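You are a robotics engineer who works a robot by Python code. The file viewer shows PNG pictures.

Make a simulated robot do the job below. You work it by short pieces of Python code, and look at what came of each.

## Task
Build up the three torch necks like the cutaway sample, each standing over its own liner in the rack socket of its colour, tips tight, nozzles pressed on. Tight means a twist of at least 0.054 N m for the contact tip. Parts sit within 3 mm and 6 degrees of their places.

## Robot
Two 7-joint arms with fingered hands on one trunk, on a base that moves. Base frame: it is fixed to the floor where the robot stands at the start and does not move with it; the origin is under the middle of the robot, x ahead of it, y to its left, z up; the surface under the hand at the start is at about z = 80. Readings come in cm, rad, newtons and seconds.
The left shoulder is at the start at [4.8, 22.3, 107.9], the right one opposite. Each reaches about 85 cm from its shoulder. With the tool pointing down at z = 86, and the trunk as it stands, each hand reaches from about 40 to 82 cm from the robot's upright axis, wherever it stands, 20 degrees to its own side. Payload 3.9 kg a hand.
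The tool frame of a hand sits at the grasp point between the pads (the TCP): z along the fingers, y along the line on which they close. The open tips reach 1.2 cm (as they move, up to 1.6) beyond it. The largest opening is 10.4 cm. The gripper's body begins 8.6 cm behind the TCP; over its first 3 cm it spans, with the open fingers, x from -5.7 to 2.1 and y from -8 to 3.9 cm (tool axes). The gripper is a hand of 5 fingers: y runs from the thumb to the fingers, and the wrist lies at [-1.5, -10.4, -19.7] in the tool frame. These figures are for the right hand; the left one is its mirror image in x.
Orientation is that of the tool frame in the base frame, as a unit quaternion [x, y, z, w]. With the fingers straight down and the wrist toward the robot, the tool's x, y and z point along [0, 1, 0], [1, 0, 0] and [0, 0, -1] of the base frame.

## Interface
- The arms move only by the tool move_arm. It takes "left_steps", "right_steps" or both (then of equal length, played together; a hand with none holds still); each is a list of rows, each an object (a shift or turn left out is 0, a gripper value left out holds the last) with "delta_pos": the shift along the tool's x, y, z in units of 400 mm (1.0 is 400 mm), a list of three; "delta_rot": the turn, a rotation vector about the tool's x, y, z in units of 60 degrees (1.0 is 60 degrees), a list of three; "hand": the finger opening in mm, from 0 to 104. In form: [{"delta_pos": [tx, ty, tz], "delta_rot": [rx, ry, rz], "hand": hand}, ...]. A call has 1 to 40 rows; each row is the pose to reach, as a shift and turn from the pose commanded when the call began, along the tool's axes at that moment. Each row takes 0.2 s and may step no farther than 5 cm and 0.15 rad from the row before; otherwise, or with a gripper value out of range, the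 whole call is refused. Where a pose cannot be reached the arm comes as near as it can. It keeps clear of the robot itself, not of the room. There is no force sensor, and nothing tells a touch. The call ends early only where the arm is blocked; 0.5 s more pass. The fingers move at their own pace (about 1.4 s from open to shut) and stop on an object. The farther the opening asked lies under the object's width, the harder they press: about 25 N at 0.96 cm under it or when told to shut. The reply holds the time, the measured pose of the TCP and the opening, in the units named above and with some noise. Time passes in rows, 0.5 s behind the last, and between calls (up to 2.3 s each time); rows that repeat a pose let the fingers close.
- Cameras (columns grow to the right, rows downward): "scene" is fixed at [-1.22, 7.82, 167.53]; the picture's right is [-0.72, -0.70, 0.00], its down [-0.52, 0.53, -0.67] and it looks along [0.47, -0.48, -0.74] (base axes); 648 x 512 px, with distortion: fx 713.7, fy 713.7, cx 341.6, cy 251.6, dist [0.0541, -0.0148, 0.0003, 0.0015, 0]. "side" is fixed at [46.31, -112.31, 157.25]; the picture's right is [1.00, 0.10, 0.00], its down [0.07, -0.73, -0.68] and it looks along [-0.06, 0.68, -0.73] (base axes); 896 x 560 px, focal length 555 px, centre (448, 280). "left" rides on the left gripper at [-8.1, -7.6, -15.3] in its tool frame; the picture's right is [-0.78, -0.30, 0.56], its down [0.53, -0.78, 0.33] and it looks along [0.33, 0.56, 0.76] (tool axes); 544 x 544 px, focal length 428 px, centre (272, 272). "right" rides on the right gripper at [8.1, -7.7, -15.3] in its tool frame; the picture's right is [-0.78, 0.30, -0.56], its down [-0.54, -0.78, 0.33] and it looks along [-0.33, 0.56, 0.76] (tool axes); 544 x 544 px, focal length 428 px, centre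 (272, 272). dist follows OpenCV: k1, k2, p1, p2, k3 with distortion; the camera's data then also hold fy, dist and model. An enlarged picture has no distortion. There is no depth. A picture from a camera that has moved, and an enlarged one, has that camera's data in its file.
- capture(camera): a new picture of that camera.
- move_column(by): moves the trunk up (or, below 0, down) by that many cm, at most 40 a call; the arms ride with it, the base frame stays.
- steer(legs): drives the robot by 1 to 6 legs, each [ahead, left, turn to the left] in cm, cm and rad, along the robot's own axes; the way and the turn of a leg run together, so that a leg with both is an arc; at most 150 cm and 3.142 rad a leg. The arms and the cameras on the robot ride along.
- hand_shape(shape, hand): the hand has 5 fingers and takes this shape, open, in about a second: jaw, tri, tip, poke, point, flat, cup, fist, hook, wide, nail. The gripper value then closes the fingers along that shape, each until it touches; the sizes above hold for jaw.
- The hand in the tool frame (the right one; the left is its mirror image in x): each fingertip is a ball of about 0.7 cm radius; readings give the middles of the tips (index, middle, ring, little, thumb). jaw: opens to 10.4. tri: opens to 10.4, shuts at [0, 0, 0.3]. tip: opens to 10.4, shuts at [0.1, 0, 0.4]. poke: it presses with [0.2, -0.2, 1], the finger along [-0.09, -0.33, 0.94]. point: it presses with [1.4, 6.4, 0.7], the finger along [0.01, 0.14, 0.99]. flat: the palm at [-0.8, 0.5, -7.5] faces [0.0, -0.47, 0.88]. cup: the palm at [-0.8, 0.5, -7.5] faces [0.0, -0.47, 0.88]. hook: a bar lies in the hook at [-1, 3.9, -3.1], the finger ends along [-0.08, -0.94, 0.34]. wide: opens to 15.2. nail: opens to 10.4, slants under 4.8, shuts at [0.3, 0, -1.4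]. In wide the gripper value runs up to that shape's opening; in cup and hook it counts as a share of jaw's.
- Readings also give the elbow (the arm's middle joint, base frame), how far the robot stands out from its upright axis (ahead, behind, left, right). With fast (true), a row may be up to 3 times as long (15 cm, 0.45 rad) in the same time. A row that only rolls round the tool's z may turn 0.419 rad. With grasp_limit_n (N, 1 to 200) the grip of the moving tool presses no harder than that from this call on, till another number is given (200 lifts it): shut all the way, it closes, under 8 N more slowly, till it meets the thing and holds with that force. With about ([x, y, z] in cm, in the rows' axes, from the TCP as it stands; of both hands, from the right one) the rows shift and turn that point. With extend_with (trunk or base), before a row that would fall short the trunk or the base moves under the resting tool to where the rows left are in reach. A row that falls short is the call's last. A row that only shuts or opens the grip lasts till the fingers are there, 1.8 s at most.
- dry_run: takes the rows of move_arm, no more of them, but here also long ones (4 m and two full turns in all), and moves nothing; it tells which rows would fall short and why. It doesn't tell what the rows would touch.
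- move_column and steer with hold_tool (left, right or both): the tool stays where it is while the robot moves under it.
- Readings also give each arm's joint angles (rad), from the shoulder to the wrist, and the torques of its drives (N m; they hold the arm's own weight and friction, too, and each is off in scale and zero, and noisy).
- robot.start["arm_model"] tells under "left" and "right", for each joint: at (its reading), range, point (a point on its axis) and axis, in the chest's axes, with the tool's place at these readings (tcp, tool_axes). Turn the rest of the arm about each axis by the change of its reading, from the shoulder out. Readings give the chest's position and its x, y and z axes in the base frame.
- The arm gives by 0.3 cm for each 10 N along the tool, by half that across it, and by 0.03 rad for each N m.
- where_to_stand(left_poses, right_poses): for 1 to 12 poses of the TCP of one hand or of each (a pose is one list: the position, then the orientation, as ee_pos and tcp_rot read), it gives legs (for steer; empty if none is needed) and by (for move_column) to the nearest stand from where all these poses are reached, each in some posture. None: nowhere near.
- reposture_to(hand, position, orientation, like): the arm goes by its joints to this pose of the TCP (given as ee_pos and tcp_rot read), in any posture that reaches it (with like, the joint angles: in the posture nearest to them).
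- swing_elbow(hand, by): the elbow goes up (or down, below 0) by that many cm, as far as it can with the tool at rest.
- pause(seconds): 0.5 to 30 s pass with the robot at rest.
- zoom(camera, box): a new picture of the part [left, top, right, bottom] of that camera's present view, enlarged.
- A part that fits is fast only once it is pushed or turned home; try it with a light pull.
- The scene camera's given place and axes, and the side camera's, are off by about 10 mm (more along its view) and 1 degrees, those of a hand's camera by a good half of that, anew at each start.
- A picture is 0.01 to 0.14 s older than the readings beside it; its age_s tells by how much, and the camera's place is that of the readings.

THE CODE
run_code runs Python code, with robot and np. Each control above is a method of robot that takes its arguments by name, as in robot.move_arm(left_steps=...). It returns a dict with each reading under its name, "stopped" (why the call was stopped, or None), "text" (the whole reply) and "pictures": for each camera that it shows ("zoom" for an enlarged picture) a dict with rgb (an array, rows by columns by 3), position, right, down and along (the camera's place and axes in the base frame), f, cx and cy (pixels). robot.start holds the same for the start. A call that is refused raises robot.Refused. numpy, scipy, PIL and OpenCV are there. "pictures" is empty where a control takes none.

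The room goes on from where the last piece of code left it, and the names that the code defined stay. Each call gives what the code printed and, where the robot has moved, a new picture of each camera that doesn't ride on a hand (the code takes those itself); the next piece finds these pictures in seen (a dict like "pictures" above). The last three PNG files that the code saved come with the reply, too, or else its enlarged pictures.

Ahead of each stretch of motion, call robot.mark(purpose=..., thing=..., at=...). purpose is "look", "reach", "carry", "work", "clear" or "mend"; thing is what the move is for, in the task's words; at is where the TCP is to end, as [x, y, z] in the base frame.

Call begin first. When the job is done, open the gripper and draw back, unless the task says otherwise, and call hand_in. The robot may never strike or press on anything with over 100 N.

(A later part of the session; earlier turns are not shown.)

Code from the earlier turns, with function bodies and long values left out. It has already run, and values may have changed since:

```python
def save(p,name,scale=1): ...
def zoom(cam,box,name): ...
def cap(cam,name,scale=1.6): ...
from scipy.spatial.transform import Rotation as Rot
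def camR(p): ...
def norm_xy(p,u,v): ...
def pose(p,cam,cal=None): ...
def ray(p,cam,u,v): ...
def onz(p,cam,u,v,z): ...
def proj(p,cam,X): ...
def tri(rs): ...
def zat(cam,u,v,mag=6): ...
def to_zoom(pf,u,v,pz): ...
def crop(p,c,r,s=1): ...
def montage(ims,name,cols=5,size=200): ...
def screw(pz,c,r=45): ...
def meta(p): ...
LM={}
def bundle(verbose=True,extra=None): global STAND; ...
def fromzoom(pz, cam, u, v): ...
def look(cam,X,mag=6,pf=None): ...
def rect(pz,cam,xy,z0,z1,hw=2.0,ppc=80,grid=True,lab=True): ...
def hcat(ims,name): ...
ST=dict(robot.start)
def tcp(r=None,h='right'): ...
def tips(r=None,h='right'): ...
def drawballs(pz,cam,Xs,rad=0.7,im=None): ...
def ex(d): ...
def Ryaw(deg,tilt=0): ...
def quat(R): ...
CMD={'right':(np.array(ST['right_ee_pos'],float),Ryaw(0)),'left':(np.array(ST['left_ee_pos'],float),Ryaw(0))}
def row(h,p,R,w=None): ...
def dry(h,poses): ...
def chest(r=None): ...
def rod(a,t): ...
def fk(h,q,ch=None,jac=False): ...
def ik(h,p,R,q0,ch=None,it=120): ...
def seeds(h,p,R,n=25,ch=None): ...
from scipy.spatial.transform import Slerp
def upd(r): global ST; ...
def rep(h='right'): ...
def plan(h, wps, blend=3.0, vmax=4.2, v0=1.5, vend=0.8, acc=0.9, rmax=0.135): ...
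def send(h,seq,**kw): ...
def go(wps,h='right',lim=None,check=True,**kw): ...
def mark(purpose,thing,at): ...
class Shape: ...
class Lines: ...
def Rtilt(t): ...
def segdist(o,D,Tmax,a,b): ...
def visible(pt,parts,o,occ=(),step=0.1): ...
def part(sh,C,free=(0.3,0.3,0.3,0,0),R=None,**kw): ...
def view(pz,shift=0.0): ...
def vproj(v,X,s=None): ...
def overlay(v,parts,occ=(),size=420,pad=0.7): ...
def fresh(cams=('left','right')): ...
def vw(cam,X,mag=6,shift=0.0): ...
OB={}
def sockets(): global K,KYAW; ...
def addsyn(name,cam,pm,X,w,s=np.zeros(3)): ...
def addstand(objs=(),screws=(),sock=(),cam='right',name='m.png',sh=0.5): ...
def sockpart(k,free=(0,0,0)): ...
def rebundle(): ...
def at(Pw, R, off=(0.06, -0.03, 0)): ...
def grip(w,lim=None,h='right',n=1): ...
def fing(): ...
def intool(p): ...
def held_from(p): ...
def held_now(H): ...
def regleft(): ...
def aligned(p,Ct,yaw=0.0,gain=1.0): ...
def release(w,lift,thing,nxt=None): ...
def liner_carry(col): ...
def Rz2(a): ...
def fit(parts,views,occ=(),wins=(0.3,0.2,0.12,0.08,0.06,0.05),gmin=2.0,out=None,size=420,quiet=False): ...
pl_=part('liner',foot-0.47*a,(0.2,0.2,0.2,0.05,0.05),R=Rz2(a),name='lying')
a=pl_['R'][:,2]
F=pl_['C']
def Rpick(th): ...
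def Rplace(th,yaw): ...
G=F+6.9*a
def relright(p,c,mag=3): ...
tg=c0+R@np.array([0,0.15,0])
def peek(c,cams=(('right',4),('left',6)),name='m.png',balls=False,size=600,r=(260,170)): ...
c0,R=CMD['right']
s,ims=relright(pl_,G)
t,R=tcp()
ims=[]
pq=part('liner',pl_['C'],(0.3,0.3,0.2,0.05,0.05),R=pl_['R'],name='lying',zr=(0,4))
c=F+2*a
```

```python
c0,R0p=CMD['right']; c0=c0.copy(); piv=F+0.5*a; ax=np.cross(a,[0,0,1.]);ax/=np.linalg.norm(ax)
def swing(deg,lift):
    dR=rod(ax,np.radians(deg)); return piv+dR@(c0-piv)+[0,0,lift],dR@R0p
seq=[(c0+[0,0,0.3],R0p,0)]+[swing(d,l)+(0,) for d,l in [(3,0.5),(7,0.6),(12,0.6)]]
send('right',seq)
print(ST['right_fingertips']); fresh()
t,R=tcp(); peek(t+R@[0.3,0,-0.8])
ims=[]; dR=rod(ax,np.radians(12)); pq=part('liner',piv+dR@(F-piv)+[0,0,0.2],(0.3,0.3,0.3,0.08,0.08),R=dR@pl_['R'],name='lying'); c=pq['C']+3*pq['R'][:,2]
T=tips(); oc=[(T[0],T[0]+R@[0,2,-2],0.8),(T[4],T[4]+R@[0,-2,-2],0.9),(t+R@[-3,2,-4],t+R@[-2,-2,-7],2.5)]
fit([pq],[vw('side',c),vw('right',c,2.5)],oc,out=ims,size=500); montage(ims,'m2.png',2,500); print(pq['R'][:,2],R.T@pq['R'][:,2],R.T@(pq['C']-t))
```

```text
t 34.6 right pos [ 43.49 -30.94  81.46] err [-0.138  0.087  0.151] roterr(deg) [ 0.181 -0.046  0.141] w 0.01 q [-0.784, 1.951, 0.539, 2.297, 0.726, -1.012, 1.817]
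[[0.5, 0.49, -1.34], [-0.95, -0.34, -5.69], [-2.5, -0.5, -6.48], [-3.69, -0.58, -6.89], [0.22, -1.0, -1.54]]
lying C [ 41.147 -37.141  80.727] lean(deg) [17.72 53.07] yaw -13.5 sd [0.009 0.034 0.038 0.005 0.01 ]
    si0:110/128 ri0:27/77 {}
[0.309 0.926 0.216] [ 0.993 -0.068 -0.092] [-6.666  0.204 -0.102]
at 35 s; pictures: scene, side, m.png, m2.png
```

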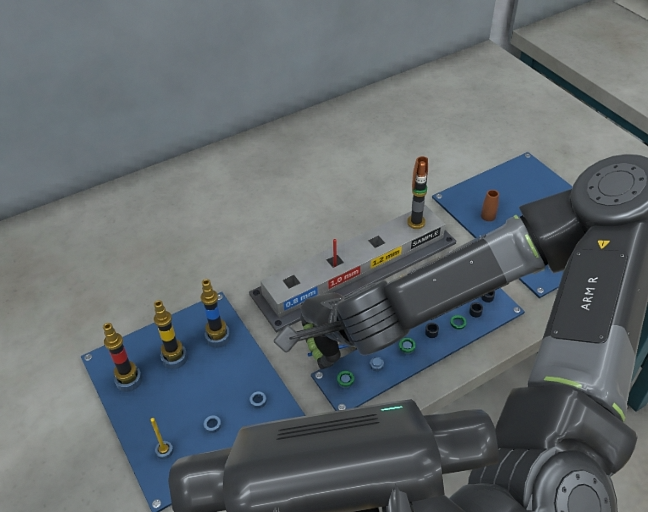

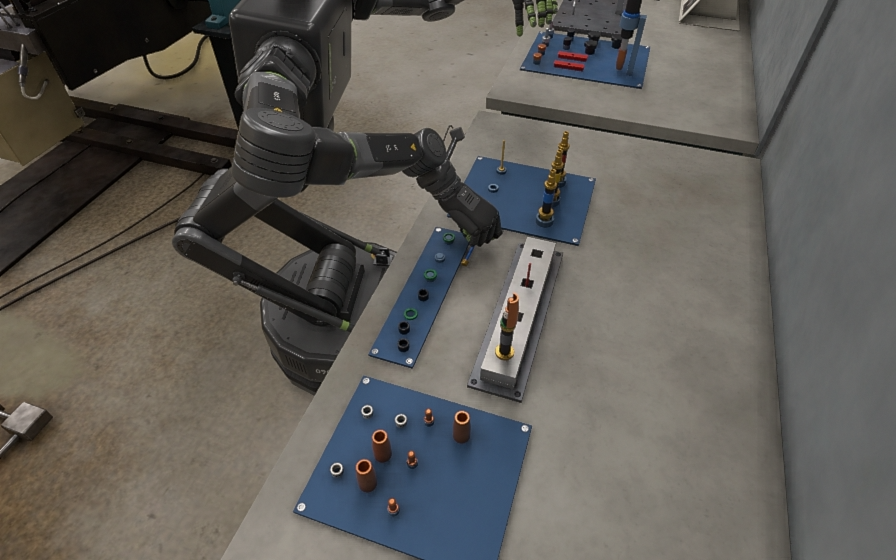

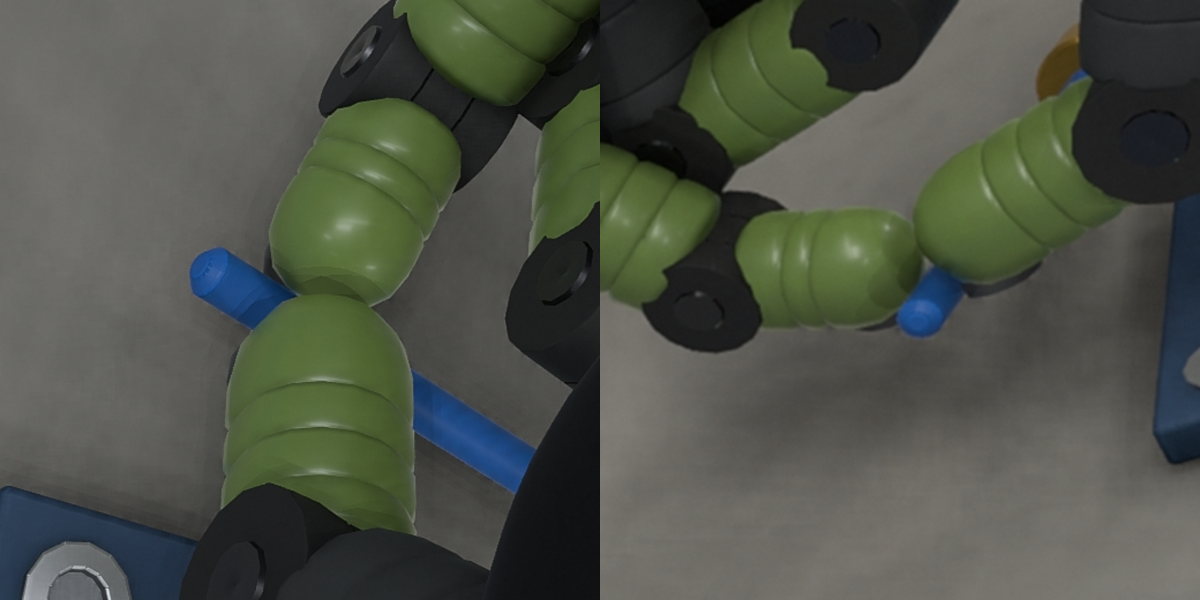

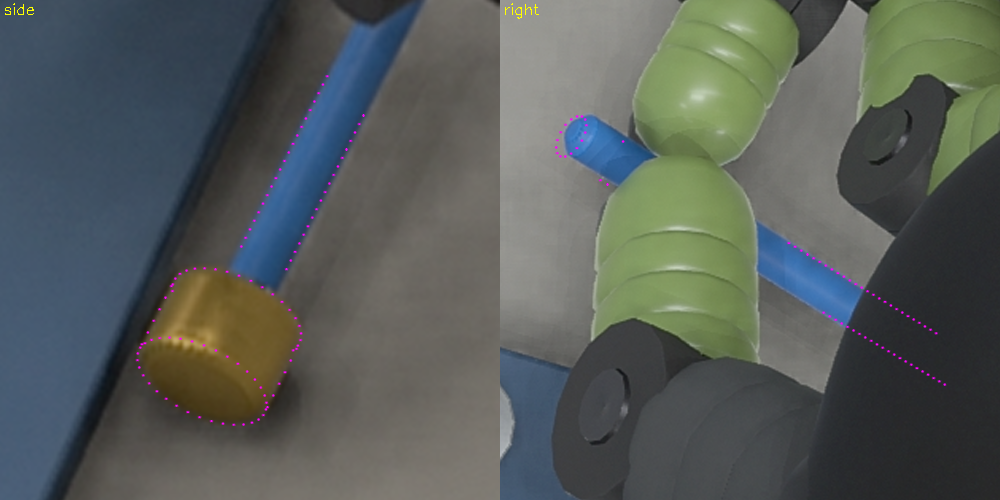

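```python
u=pq['R'][:,2]; hh=np.array([u[0],u[1],0]);hh/=np.linalg.norm(hh); zz=np.array([0,0,1.]); ax=np.cross(hh,zz)
al0=np.arcsin(u[2]); cN,RN=CMD['right']; cN=cN.copy()
P0=pq['C']+0.62*(np.sin(al0)*hh-np.cos(al0)*zz); Gn=pq['C']+7.05*u; gt=RN.T@(Gn-cN); print(P0,gt)
def arc(al,lift=0.1):
    al=np.radians(al); C=P0+0.62*(-np.sin(al)*hh+np.cos(al)*zz); Gw=C+7.05*(np.cos(al)*hh+np.sin(al)*zz)+[0,0,lift]
    R=rod(ax,(al-al0)*0.92)@RN; return Gw-R@gt,R,C
seq=[arc(al)[:2]+(0,) for al in [15,19,24,30,36,42,48,54,59,63,65]]
Rf=rod(zz,np.radians(-25))@arc(90)[1]; fin=np.array([K['blue'][0],K['blue'][1],81.2+7.05])-Rf@gt
print(dry('right',[s_[:2] for s_ in seq]+[arc(90)[:2],(arc(90)[0]+[0,0,6],arc(90)[1]),(fin+[0,0,5],Rf),(fin,Rf)]))
send('right',seq); print(ST['right_fingertips'],ST['right_elbow']); fresh()
def nailocc():
    T=tips();t,R=tcp(); return [(T[0],T[0]+R@[0,2,-2],0.8),(T[4],T[4]+R@[0,-2,-2],0.9),(t+R@[-3,2,-4.5],t+R@[-2,-2,-7],2.0)]
al=np.radians(65); ims=[]; pq=part('liner',arc(65)[2],(0.4,0.4,0.3,0.08,0.08),R=Rz2(np.cos(al)*hh+np.sin(al)*zz),name='liner'); c=pq['C']+4*pq['R'][:,2]
fit([pq],[vw('side',c),vw('scene',c),vw('right',c,2.2,0.1)],nailocc(),out=ims,size=420,wins=(0.5,0.3,0.2,0.12,0.08,0.05)); t,R=tcp()
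montage(ims,'m2.png',3,420); print(pq['R'][:,2],R.T@pq['R'][:,2],R.T@(pq['C']-t)); peek(t+R@[0.3,0,-0.8])
```

```text
[ 41.19  -37.015  80.122] [ 0.38  -0.437 -0.899]
every row is in reach
right fingertips at the last pose, as now bent (base frame): [[55.1, -37.2, 88.3], [51.3, -39.9, 88.0], [50.4, -40.4, 86.6], [49.7, -40.8, 85.5], [53.8, -36.3, 88.3]]
t 37.7 right pos [ 42.5 -34.2  86.1] err [-0.009  0.177  0.073] roterr(deg) [-0.138 -0.001 -0.203] w 0.01 q [-0.7, 1.178, 0.648, 2.115, 1.587, -0.494, 0.81]
[[0.5, 0.49, -1.34], [-0.95, -0.34, -5.69], [-2.5, -0.5, -6.48], [-3.69, -0.58, -6.89], [0.22, -1.0, -1.54]] [-2.54, -52.92, 99.12]
liner C [ 41.144 -37.68   80.542] lean(deg) [ 7.54 25.05] yaw -1.6 sd [0.011 0.009 0.013 0.003 0.002]
    si0:19/77 sc0:119/177 ri0:36/135 {'right': [0.1, -0.01, 0.05]}
[0.132 0.437 0.89 ] [ 0.987 -0.084 -0.133] [-6.689  0.304  0.107]
at 38 s; pictures: scene, side, m2.png, m.png
```

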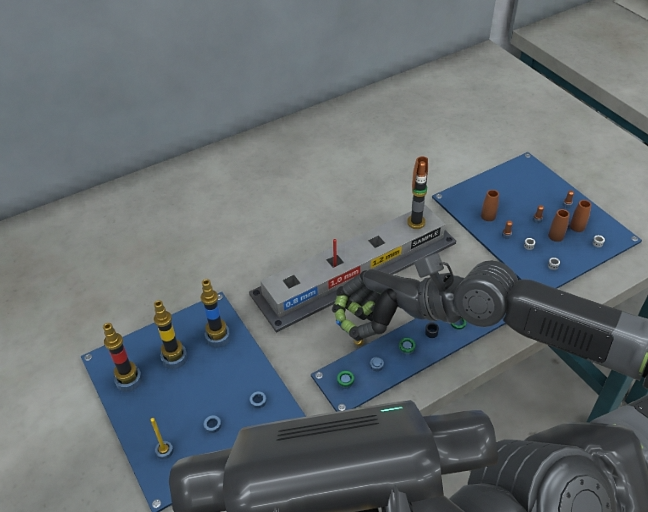

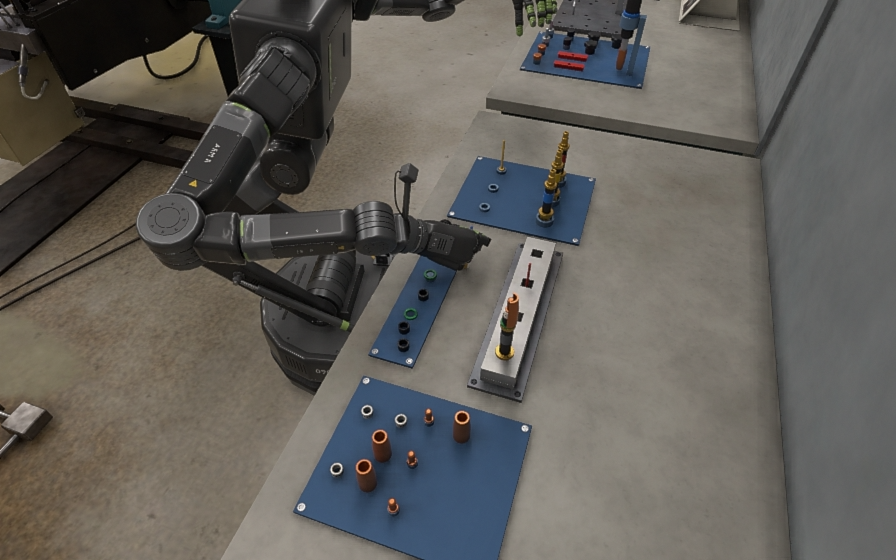

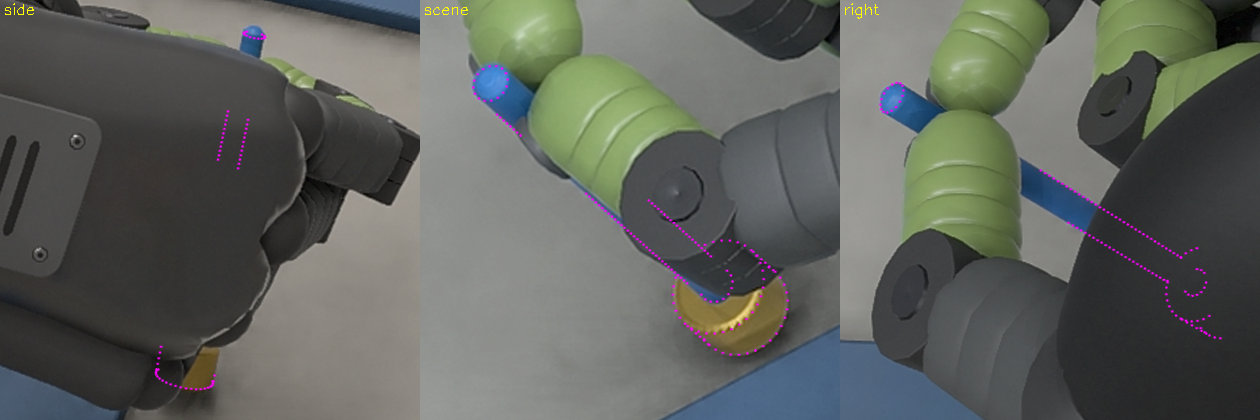

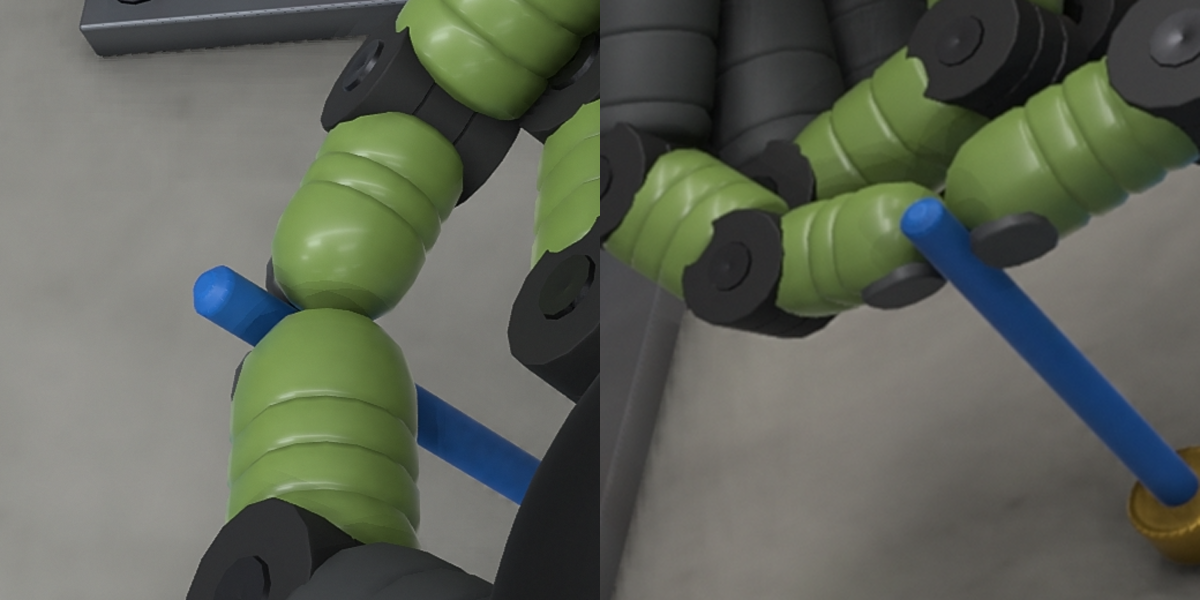

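```python
def yawof(R): return np.degrees(np.arctan2(R[1,2],R[0,2]))
c0,Rn=CMD['right']; k=K['blue']; phi=yawof(aligned(pq,[0,0,0])[1]); print(phi)
w1=aligned(pq,[42.3,-36.3,82.6],0,0.85); w2=aligned(pq,[46,-35.5,87.0],-0.5*(phi+10)); w3=aligned(pq,[53,-35.8,87.0],-(phi+10)); w4=aligned(pq,[k[0],k[1],84.9],-(phi+10))
mark('mend','blue liner',w4[0]-[0,0,3.7])
go([w1+(0,),w2+(0,),w3+(0,),w4+(0,)],blend=1.5,vmax=2.5,rmax=0.11,v0=0.6,vend=0.4,acc=0.5)
print(ST['right_fingertips'],ST['right_elbow']); fresh()
ims=[]; pq=part('liner',[k[0],k[1],84.9],(0.5,0.5,0.3,0.08,0.08),name='liner'); c=pq['C']+[0,0,3]
fit([pq,sockpart('blue')],[vw('side',c),vw('scene',c),vw('right',c,2.2,0.1),vw('left',c,4,0.5)],nailocc(),out=ims,size=520,wins=(0.7,0.5,0.3,0.2,0.12,0.08,0.05)); t,R=tcp()
montage(ims,'m2.png',2,520); print(pq['R'][:,2],R.T@pq['R'][:,2],R.T@(pq['C']-t),pq['C']-k)
```

```text
71.31219437480078
t 43.7 right pos [ 55.3  -36.88  91.46] err [-0.166 -0.061  0.069] roterr(deg) [0.174 0.01  0.091] w 0.01 q [0.342, 0.222, -0.127, 2.065, -0.829, -1.319, 2.367]
[[0.48, 0.23, -1.38], [-0.95, -0.34, -5.69], [-2.62, -0.47, -6.38], [-3.69, -0.58, -6.89], [0.32, -0.77, -1.63]] [13.45, -29.26, 77.02]
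liner C [ 54.956 -35.745  84.431] lean(deg) [-2.29  2.55] yaw 0.1 sd [0.017 0.021 0.016 0.003 0.005]
    si0:42/212 si1:71/71 sc0:21/118 sc1:2/22 le0:25/232 le1:58/58 {'right': [0.0, -0.0, -0.0], 'left': [0.15, 0.08, -0.01]}
[-0.04   0.044  0.998] [ 0.973 -0.122 -0.195] [-7.095 -0.446  0.52 ] [0.206 0.613 0.051]
at 44 s; pictures: scene, side, m2.png
```

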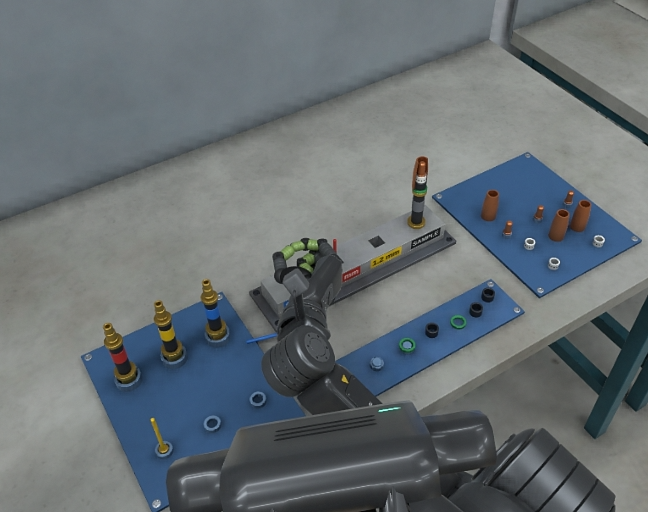

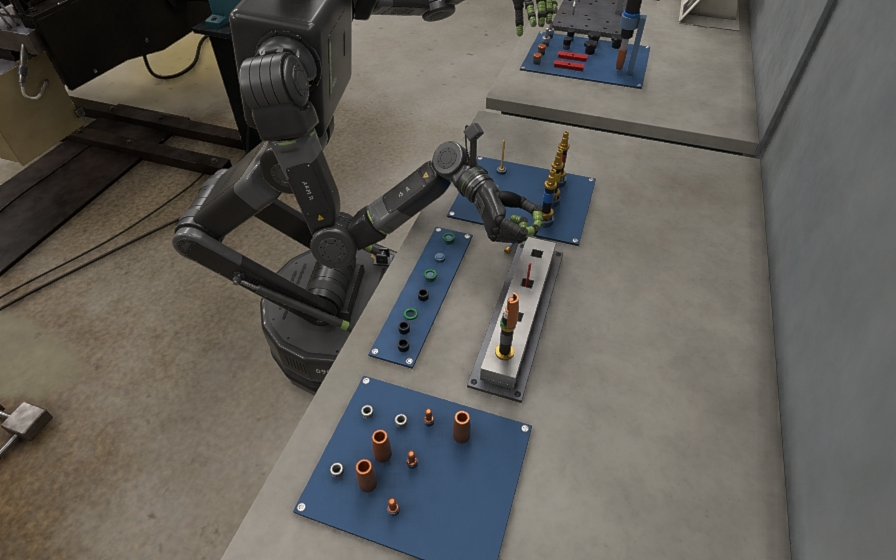

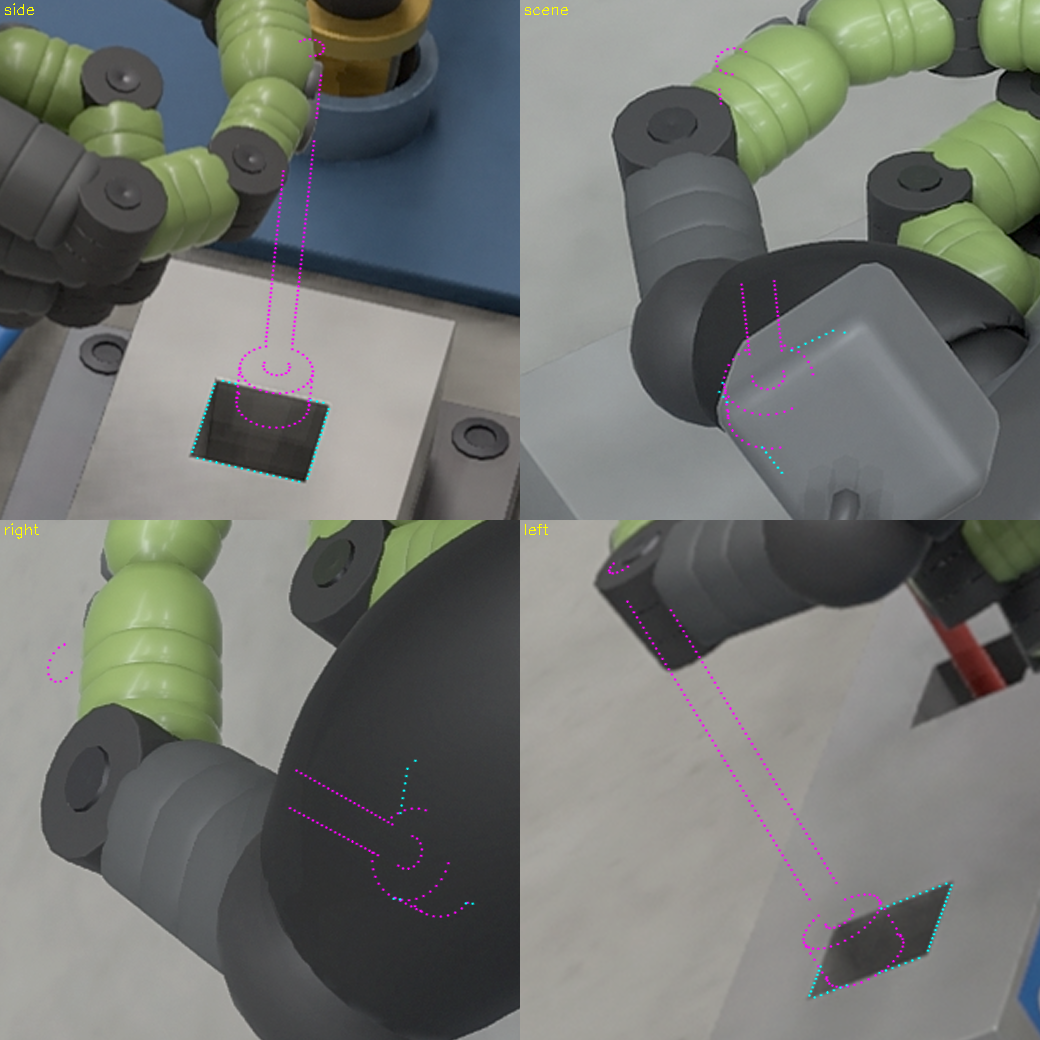

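```python
pa=zoom('scene',[235,305,325,375],'s_fall'); pb=zoom('side',[470,215,560,275],'d_fall')
cap('left','l2')
```

```text
s_fall (513, 648, 3) {'position': array([ -1.22,   7.82, 167.53]), 'right': array([-0.716, -0.698,  0.   ]), 'down': array([-0.517,  0.53 , -0.672]), 'along': array([ 0.469, -0.481, -0.741]), 'f': 5143.7, 'cx': 767.8, 'cy': -379.6, 'age_s': 0.033}
d_fall (560, 896, 3) {'position': array([  46.31, -112.31,  157.25]), 'right': array([0.995, 0.095, 0.   ]), 'down': array([ 0.07 , -0.731, -0.679]), 'along': array([-0.065,  0.676, -0.734]), 'f': 5176.2, 'cx': -177.3, 'cy': 606.7, 'age_s': 0.031}
at 44 s; pictures: s_fall.png, d_fall.png, l2.png
```

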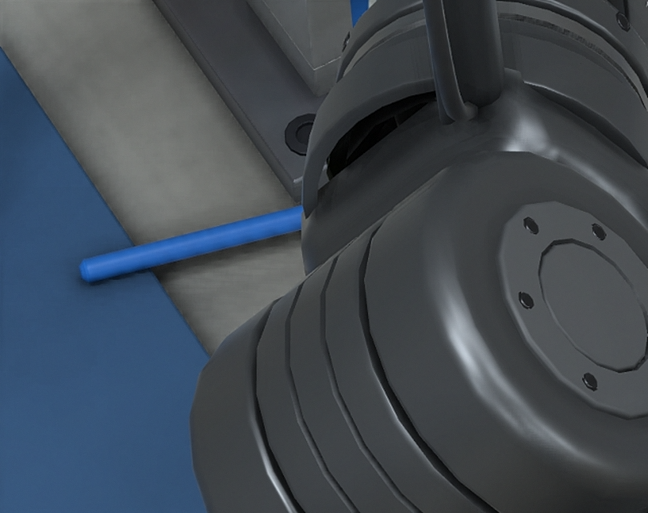

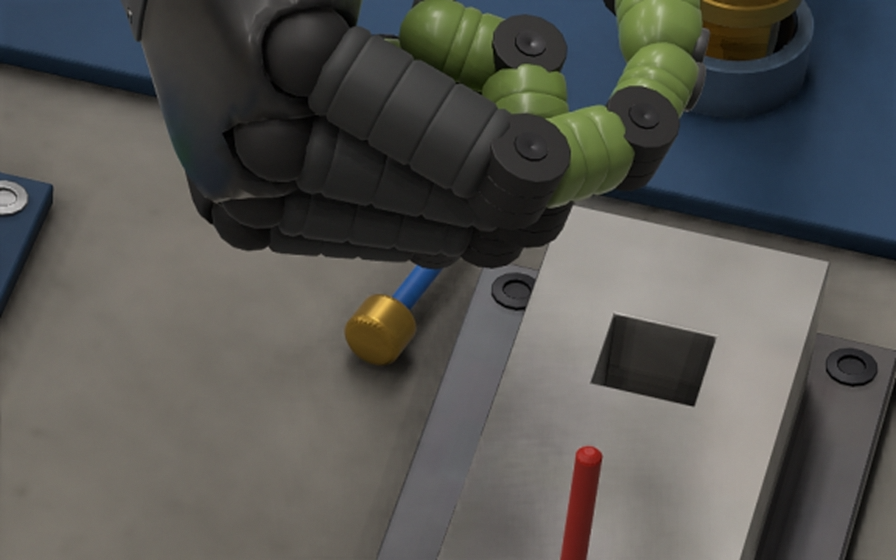

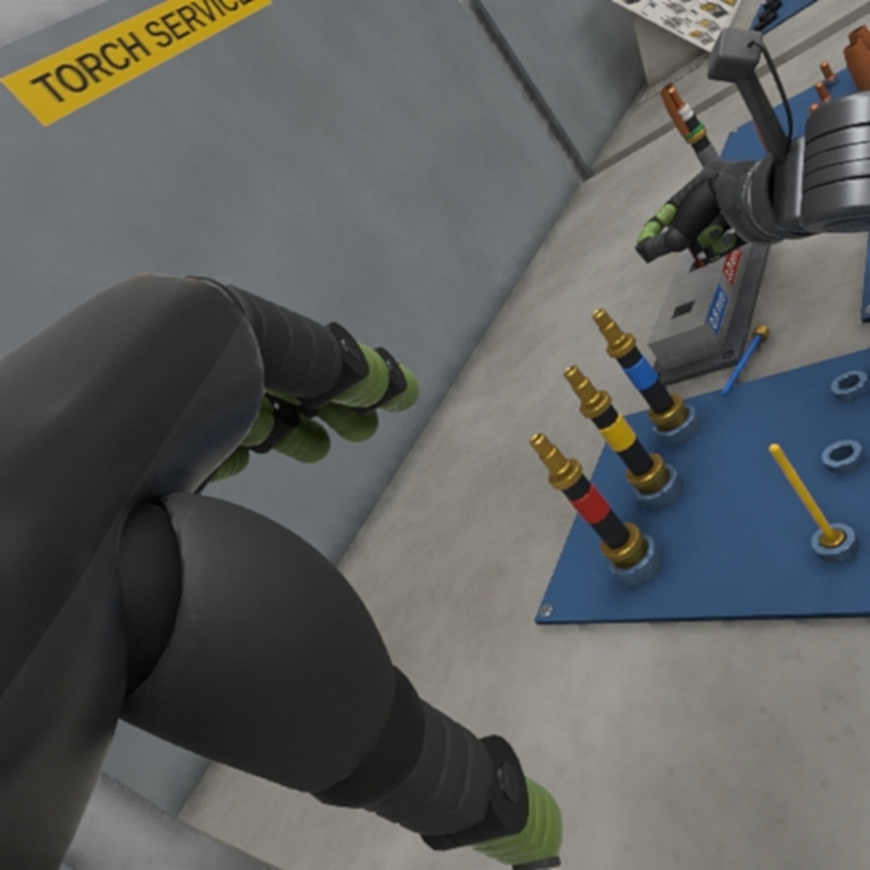

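```python
top=onz(pa,'scene',84,271,81.0); foot=onz(pb,'side',380,331,80.92); a=(top-foot)/np.linalg.norm(top-foot); print(top,foot,np.linalg.norm(top-foot))
c=(top+foot)/2; ims=[]
pl_=part('liner',foot-0.47*a,(0.2,0.2,0.05,0.03,0.03),R=Rz2(a),name='lying')
fit([pl_,sockpart('blue')],[vw('scene',c),vw('side',c),vw('left',c,4,0.5)],out=ims,size=420); montage(ims,'m.png',3,420)
a=pl_['R'][:,2]; F=pl_['C']; print('axis',a,'foot',F,'top',F+8.25*a,'yaw',np.degrees(np.arctan2(-a[0],a[1])))
print('rack top corners',onz(pb,'side',575,206,84.39),onz(pb,'side',828,262,84.39))
print('base corner',onz(pb,'side',483,265,80.87),onz(pb,'side',380,558,80.87),onz(pa,'scene',297,192,80.87))
print('tray edge',onz(pa,'scene',2,50,80.79),onz(pa,'scene',208,355,80.79))
t,R=tcp()
def onx(p,cam,u,v,x):
    o,d=ray(p,cam,u,v); o=R.T@(o-t);d=R.T@d; return (o+d*(x-o[0])/d[0]).round(2)
for n,uv,x in [('iDIP',(647,117),1.1),('iPIP',(530,147),1.1),('iMCP',(308,50),0.6),('mDIP',(530,45),-0.2),('mMCP',(272,150),-1.2),('rMCP',(252,200),-2.9),('lMCP',(245,225),-4.5),('mPIP',(520,215),-1.0),('rPIP',(492,240),-2.7),('lPIP',(430,240),-4.2)]: print(n,onx(pb,'side',*uv,x))
print(ST['right_fingertips'])
```

```text
[ 52.912 -25.44   81.   ] [ 49.412 -32.523  80.92 ] 7.90097340101543
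lying C [ 49.205 -32.86   80.897] lean(deg) [25.11 51.48] yaw -25.4 sd [0.008 0.014 0.012 0.003 0.002]
    sc0:108/230 si0:119/235 si1:83/83 le0:111/246 le1:62/83 {'left': [-0.47, 2.24, 1.01]}
axis [0.438 0.899 0.022] foot [ 49.205 -32.86   80.897] top [ 52.822 -25.447  81.076] yaw -26.00363577776043
rack top corners [ 53.141 -31.996  84.39 ] [ 58.299 -33.132  84.39 ]
base corner [ 51.538 -30.197  80.87 ] [ 49.642 -39.101  80.87 ] [ 51.386 -29.979  80.87 ]
tray edge [ 58.819 -28.007  80.79 ] [ 49.603 -25.976  80.79 ]
iDIP [ 1.1   1.76 -1.5 ]
iPIP [ 1.1   3.36 -3.43]
iMCP [ 0.6   2.18 -7.9 ]
mDIP [-0.2  -0.4  -3.93]
mMCP [-1.2   3.22 -7.99]
rMCP [-2.9   3.06 -8.1 ]
lMCP [-4.5   2.31 -8.12]
mPIP [-1.    3.13 -3.17]
rPIP [-2.7   2.4  -3.48]
lPIP [-4.2   1.52 -4.59]
[[0.48, 0.23, -1.38], [-0.95, -0.34, -5.69], [-2.62, -0.47, -6.38], [-3.69, -0.58, -6.89], [0.32, -0.77, -1.63]]
at 44 s; pictures: m.png
```

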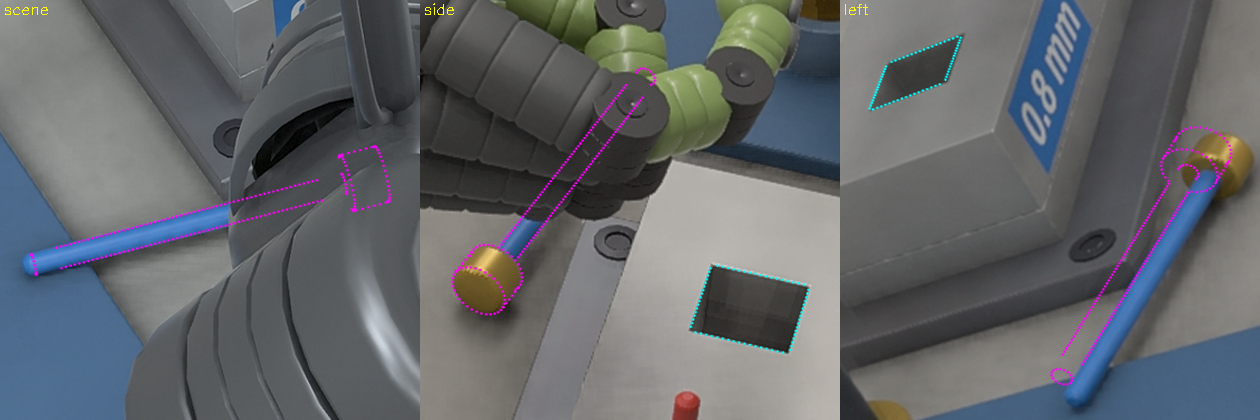

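```python
HANDN=[((0.3,1.3,-1.35),(0.35,2.8,-2.0),0.7),((0.35,2.6,-1.9),(0.4,3.9,-3.8),0.75),((0.4,3.8,-3.7),(0.6,2.3,-7.9),0.95),
((-1.0,3.3,-3.2),(-0.9,0.2,-3.4),0.8),((-1.0,3.3,-3.2),(-1.2,3.2,-8.0),0.95),((-2.7,2.9,-3.6),(-2.6,0,-4.0),0.8),((-2.7,2.9,-3.6),(-2.9,3.0,-8.1),0.95),
((-4.2,2.0,-4.5),(-3.9,-0.3,-4.8),0.8),((-4.2,2.0,-4.5),(-4.5,2.3,-8.1),0.95),
((0.6,2.0,-8.2),(0.4,-4,-13.5),1.6),((-1.6,2.6,-8.4),(-1.5,-4,-13.5),1.7),((-4.1,2.0,-8.4),(-3.6,-4,-13.5),1.7),
((0.3,-1.4,-1.55),(0.3,-2.8,-2.7),0.85),((0.3,-2.8,-2.7),(0.3,-3.6,-6),1.0),((0.3,-3.6,-6),(0,-4,-10),2.2),
((-1.5,-5,-14.5),(-1.5,-10.4,-19.7),3.8),((0,-9,-18),(8.1,-7.7,-15.3),0.7),((8.1,-7.7,-15.3),(8.6,-8.5,-16.4),2.4)]
def handpts(model):
    Ps=[];rs=[];ids=[]
    for i,(a_,b_,r_) in enumerate(model):
        for u in np.linspace(0,1,8): Ps.append(np.array(a_)*(1-u)+np.array(b_)*u);rs.append(r_);ids.append(i)
    return np.array(Ps),np.array(rs),np.array(ids)
def boxd(X,c,yaw,half):
    L=np.abs((X-c)@rod([0,0,1],np.radians(yaw)))-half
    return np.linalg.norm(np.maximum(L,0),axis=1)+np.minimum(L.max(1),0)
def cyld(X,xy,r,z0,z1):
    d=np.c_[np.hypot(X[:,0]-xy[0],X[:,1]-xy[1])-r,np.abs(X[:,2]-(z0+z1)/2)-(z1-z0)/2]
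    return np.linalg.norm(np.maximum(d,0),axis=1)+np.minimum(d.max(1),0)
rc=(K['blue']+OB['samp'])/2
tc=np.mean([LM[n] for n in['A_fl','A_fr','A_nl','A_nr']],0)
def world(X):
    return {'rack':boxd(X,np.array([rc[0],rc[1],82.3]),KYAW,np.array([2.65,15.9,2.09])),'base':boxd(X,np.array([rc[0],rc[1],80.4]),KYAW,np.array([4.65,17.4,0.5])),
     'tray':boxd(X,np.array([tc[0],tc[1],80.4]),KYAW,np.array([13.9,11.4,0.39])),'table':X[:,2]-80.27,
     'Nb':np.minimum(cyld(X,OB['N_blue'],1.2,80,90.7),np.minimum(cyld(X,OB['N_blue'],0.7,80,93.8),cyld(X,OB['N_blue'],1.85,80,83.8))),'Ny':cyld(X,OB['N_yellow'],1.2,80,93.8),
     'Ly':cyld(X,OB['L_yellow'],0.3,80,89.1),'Lr':cyld(X,K['red'],0.3,80,89.4),'samp':cyld(X,OB['samp'],1.3,80,97.9),'R1':cyld(X,OB['R1'],1.2,80,82.1)}
def clear(P_,R,model=HANDN,skipids=(0,12)):
    Ps,rs,ids=handpts(model); W=world(P_+Ps@R.T); out={}
    for n,d in W.items():
        d=d-rs
        if n in('table','tray','base'): d=np.where(np.isin(ids,skipids),9,d)
        out[n]=(round(float(d.min()),2),int(ids[d.argmin()]))
    return out
yr=np.degrees(np.arctan2(-a[0],a[1])); gt=np.array([0.33,-0.1,-1.2])
def Rp(th,pi,dy=0): return Ryaw(yr+dy)@rod([1,0,0],np.radians(-pi))@rod([0,1,0],-np.radians(th))
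print(Rp(0,10)[:,2])
for th in [10,15,20,25,30]:
    for pi in [0,6,12]:
        R=Rp(th,pi); G=F+5.7*a; cl=clear(G-R@gt,R); print(th,pi,{n:v for n,v in cl.items() if v[0]<2})
```

```text
[ 0.156 -0.076 -0.985]
10 0 {'rack': (-0.33, 6), 'base': (1.25, 1), 'tray': (0.77, 13), 'table': (0.69, 1)}
10 6 {'rack': (-0.23, 6), 'base': (1.39, 1), 'tray': (0.49, 13), 'table': (0.94, 13)}
10 12 {'rack': (-0.01, 6), 'base': (1.56, 1), 'tray': (0.19, 13), 'table': (0.64, 13)}
15 0 {'rack': (-0.07, 6), 'base': (1.29, 1), 'tray': (0.72, 13), 'table': (0.67, 1), 'Nb': (1.57, 9)}
15 6 {'rack': (0.02, 6), 'base': (1.43, 1), 'tray': (0.43, 13), 'table': (0.92, 13), 'Nb': (1.7, 9)}
15 12 {'rack': (0.24, 6), 'base': (1.6, 1), 'tray': (0.13, 13), 'table': (0.61, 13), 'Nb': (1.92, 9)}
20 0 {'rack': (0.2, 6), 'base': (1.34, 1), 'tray': (0.66, 13), 'table': (0.65, 1), 'Nb': (0.96, 9)}
20 6 {'rack': (0.31, 6), 'base': (1.47, 1), 'tray': (0.37, 13), 'table': (0.88, 13), 'Nb': (1.13, 9)}
20 12 {'rack': (0.53, 6), 'base': (1.63, 1), 'tray': (0.07, 13), 'table': (0.58, 13), 'Nb': (1.37, 9)}
25 0 {'rack': (0.49, 6), 'base': (1.38, 1), 'tray': (0.61, 13), 'table': (0.63, 1), 'Nb': (0.38, 9)}
25 6 {'rack': (0.62, 6), 'base': (1.51, 1), 'tray': (0.31, 13), 'table': (0.83, 13), 'Nb': (0.59, 9)}
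25 12 {'rack': (0.84, 6), 'base': (1.66, 1), 'tray': (0.01, 13), 'table': (0.53, 13), 'Nb': (0.85, 9), 'Ly': (1.71, 17)}
30 0 {'rack': (0.8, 6), 'base': (1.42, 1), 'tray': (0.54, 13), 'table': (0.6, 1), 'Nb': (-0.16, 9)}
30 6 {'rack': (0.95, 6), 'base': (1.54, 1), 'tray': (0.26, 13), 'table': (0.78, 13), 'Nb': (0.08, 9)}
30 12 {'rack': (1.16, 6), 'base': (1.69, 1), 'tray': (-0.05, 13), 'table': (0.47, 13), 'Nb': (0.35, 9), 'Ly': (1.36, 17)}
at 44 s; pictures: none, as the robot has not moved
```

```python
G=F+5.75*a; RP=Rp(22,5); pick=G+[0,0,0.05]-RP@gt; print(pick,clear(pick,RP))
c0,Rn=CMD['right']; Rm=Slerp([0,1],Rot.from_matrix([Rn,RP]))([0.8]).as_matrix()[0]
wps=[(np.array([49.5,-31.5,92.5]),Rm,11),(pick+[-1,-0.8,7.5],RP,11),(pick+[0,0,2.5],RP,11)]
seq=plan('right',wps,blend=2.5,vend=0.4,acc=0.6)
print(len(seq),[min(clear(p_,R_).items(),key=lambda t:t[1][0]) for p_,R_,w_ in seq])
print(dry('right',[s_[:2] for s_ in seq]+[(pick,RP)]))
```

```text
[ 51.561 -28.454  80.095] {'rack': (0.46, 6), 'base': (1.53, 1), 'tray': (0.45, 13), 'table': (0.93, 1), 'Nb': (0.84, 9), 'Ny': (5.67, 17), 'Ly': (3.24, 17), 'Lr': (11.85, 8), 'samp': (26.47, 8), 'R1': (10.25, 14)}
22 [('rack', (3.1, 8)), ('rack', (3.62, 8)), ('rack', (4.33, 8)), ('Lr', (5.17, 4)), ('Lr', (5.76, 4)), ('Lr', (6.35, 6)), ('Lr', (6.92, 6)), ('Lr', (7.52, 6)), ('rack', (8.01, 12)), ('rack', (8.28, 12)), ('rack', (8.54, 12)), ('rack', (8.72, 12)), ('rack', (8.81, 12)), ('rack', (8.66, 0)), ('rack', (7.92, 0)), ('Nb', (6.19, 9)), ('Nb', (4.3, 9)), ('Nb', (2.87, 9)), ('Nb', (2.06, 9)), ('Nb', (1.27, 9)), ('Nb', (0.93, 9)), ('Nb', (0.84, 9))]
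every row is in reach
right fingertips at the last pose, as now bent (base frame): [[52.1, -27.6, 81.3], [51.4, -26.9, 85.7], [50.5, -27.9, 87.0], [50.0, -28.6, 87.8], [51.1, -27.2, 81.4]]
at 44 s; pictures: scene, side
```

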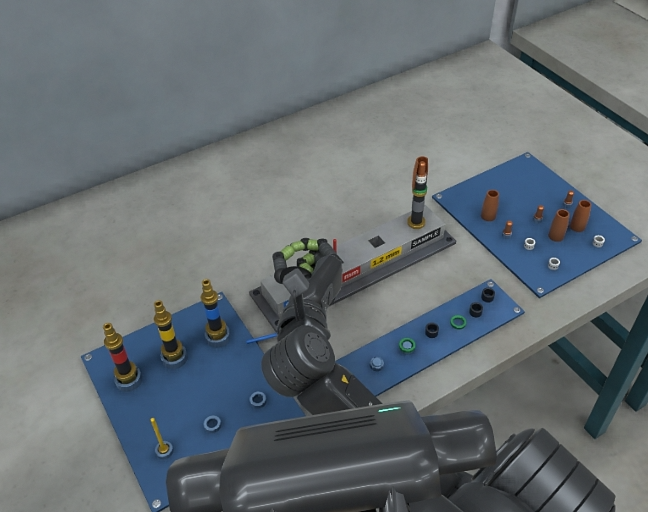

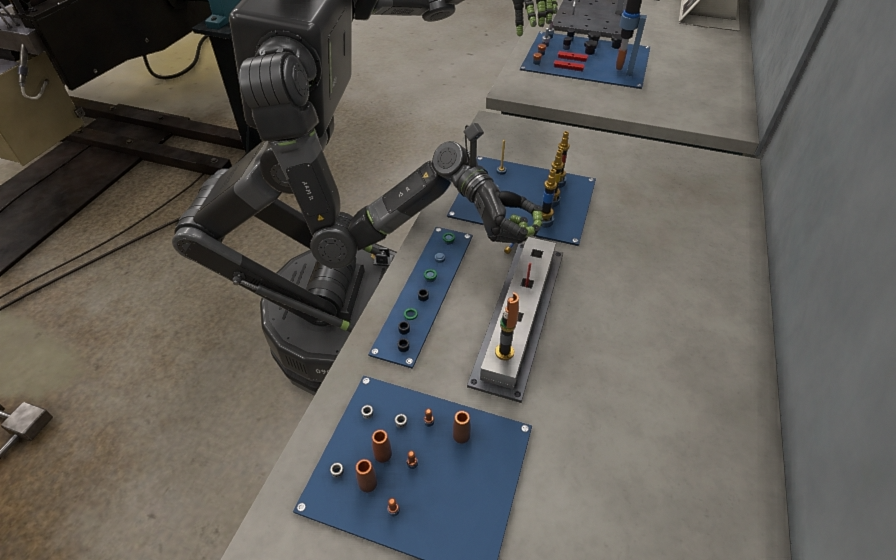

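```python
mark('mend','blue liner',pick)
wps=[(np.array([49.5,-31.5,92.5]),Rm,11),(pick+[-1.2,-1.0,7.5],RP,11),(pick+[-0.4,-0.4,3.0],RP,11)]
go(wps,blend=2.5,vend=0.4,acc=0.6); print(ST['right_fingertips'],ST['right_elbow']); fresh()
def drawhand(pz,cam,model=HANDN):
    t,R=tcp(); Ps,rs,ids=handpts(model); im=pz['rgb'].copy()
    for P_,r_ in list(zip(t+Ps@R.T,rs))[::7]: im=drawballs(pz,cam,[P_],r_,im)
    return im
c=np.array([54,-26,87.])
ims=[look('side',c,4.5),look('left',c,2.5),look('scene',c,3)]
for i,pz in enumerate(ims): save(pz,'m%d.png'%i,1.5 if i==1 else 1)
```

```text
STOPPED: stopped in row 16 (right hand): the arm was blocked; the commanded pose is now the measured one
time_s: 47.2
left_ee_pos: [50.09, 14.28, 104.88]
left_tcp_rot: [0.95, 0.15, 0.042, 0.272]
left_width: 10.37
left_shape: jaw
left_fingertips: [[-0.58, 5.81, 0.31], [1.11, 5.89, 0.44], [2.81, 6.01, 0.06], [4.35, 5.79, -1.88], [-0.04, -5.87, 0.15]]
left_joint angles: [1.187, 0.852, -0.541, 1.777, 1.918, -1.166, -0.506]
left_joint torques: [8.6, 3.15, 8.52, -0.11, 0.12, 0.88, -0.13]
left_elbow: [25.2, 46.28, 98.6]
right_ee_pos: [50.07, -31.59, 91.81]
right_tcp_rot: [0.9, 0.417, 0.041, 0.121]
right_width: 1.04
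right_shape: nail
right_fingertips: [[0.45, 1.27, -1.26], [-0.78, -0.4, -4.72], [-2.49, -
t 47.2 right pos [ 50.07 -31.59  91.81] err [-1.091 -2.736  8.715] roterr(deg) [ 11.707 -18.95  -10.42 ] w 1.04 q [0.709, 0.194, -0.112, 2.171, -0.417, -2.016, 0.44]
[[0.45, 1.27, -1.26], [-0.78, -0.4, -4.72], [-2.49, -0.73, -5.49], [-3.64, -0.79, -6.18], [0.3, -1.31, -1.56]] [24.12, -28.4, 82.09]
at 47 s; pictures: scene, side, m0.png, m1.png, m2.png
```

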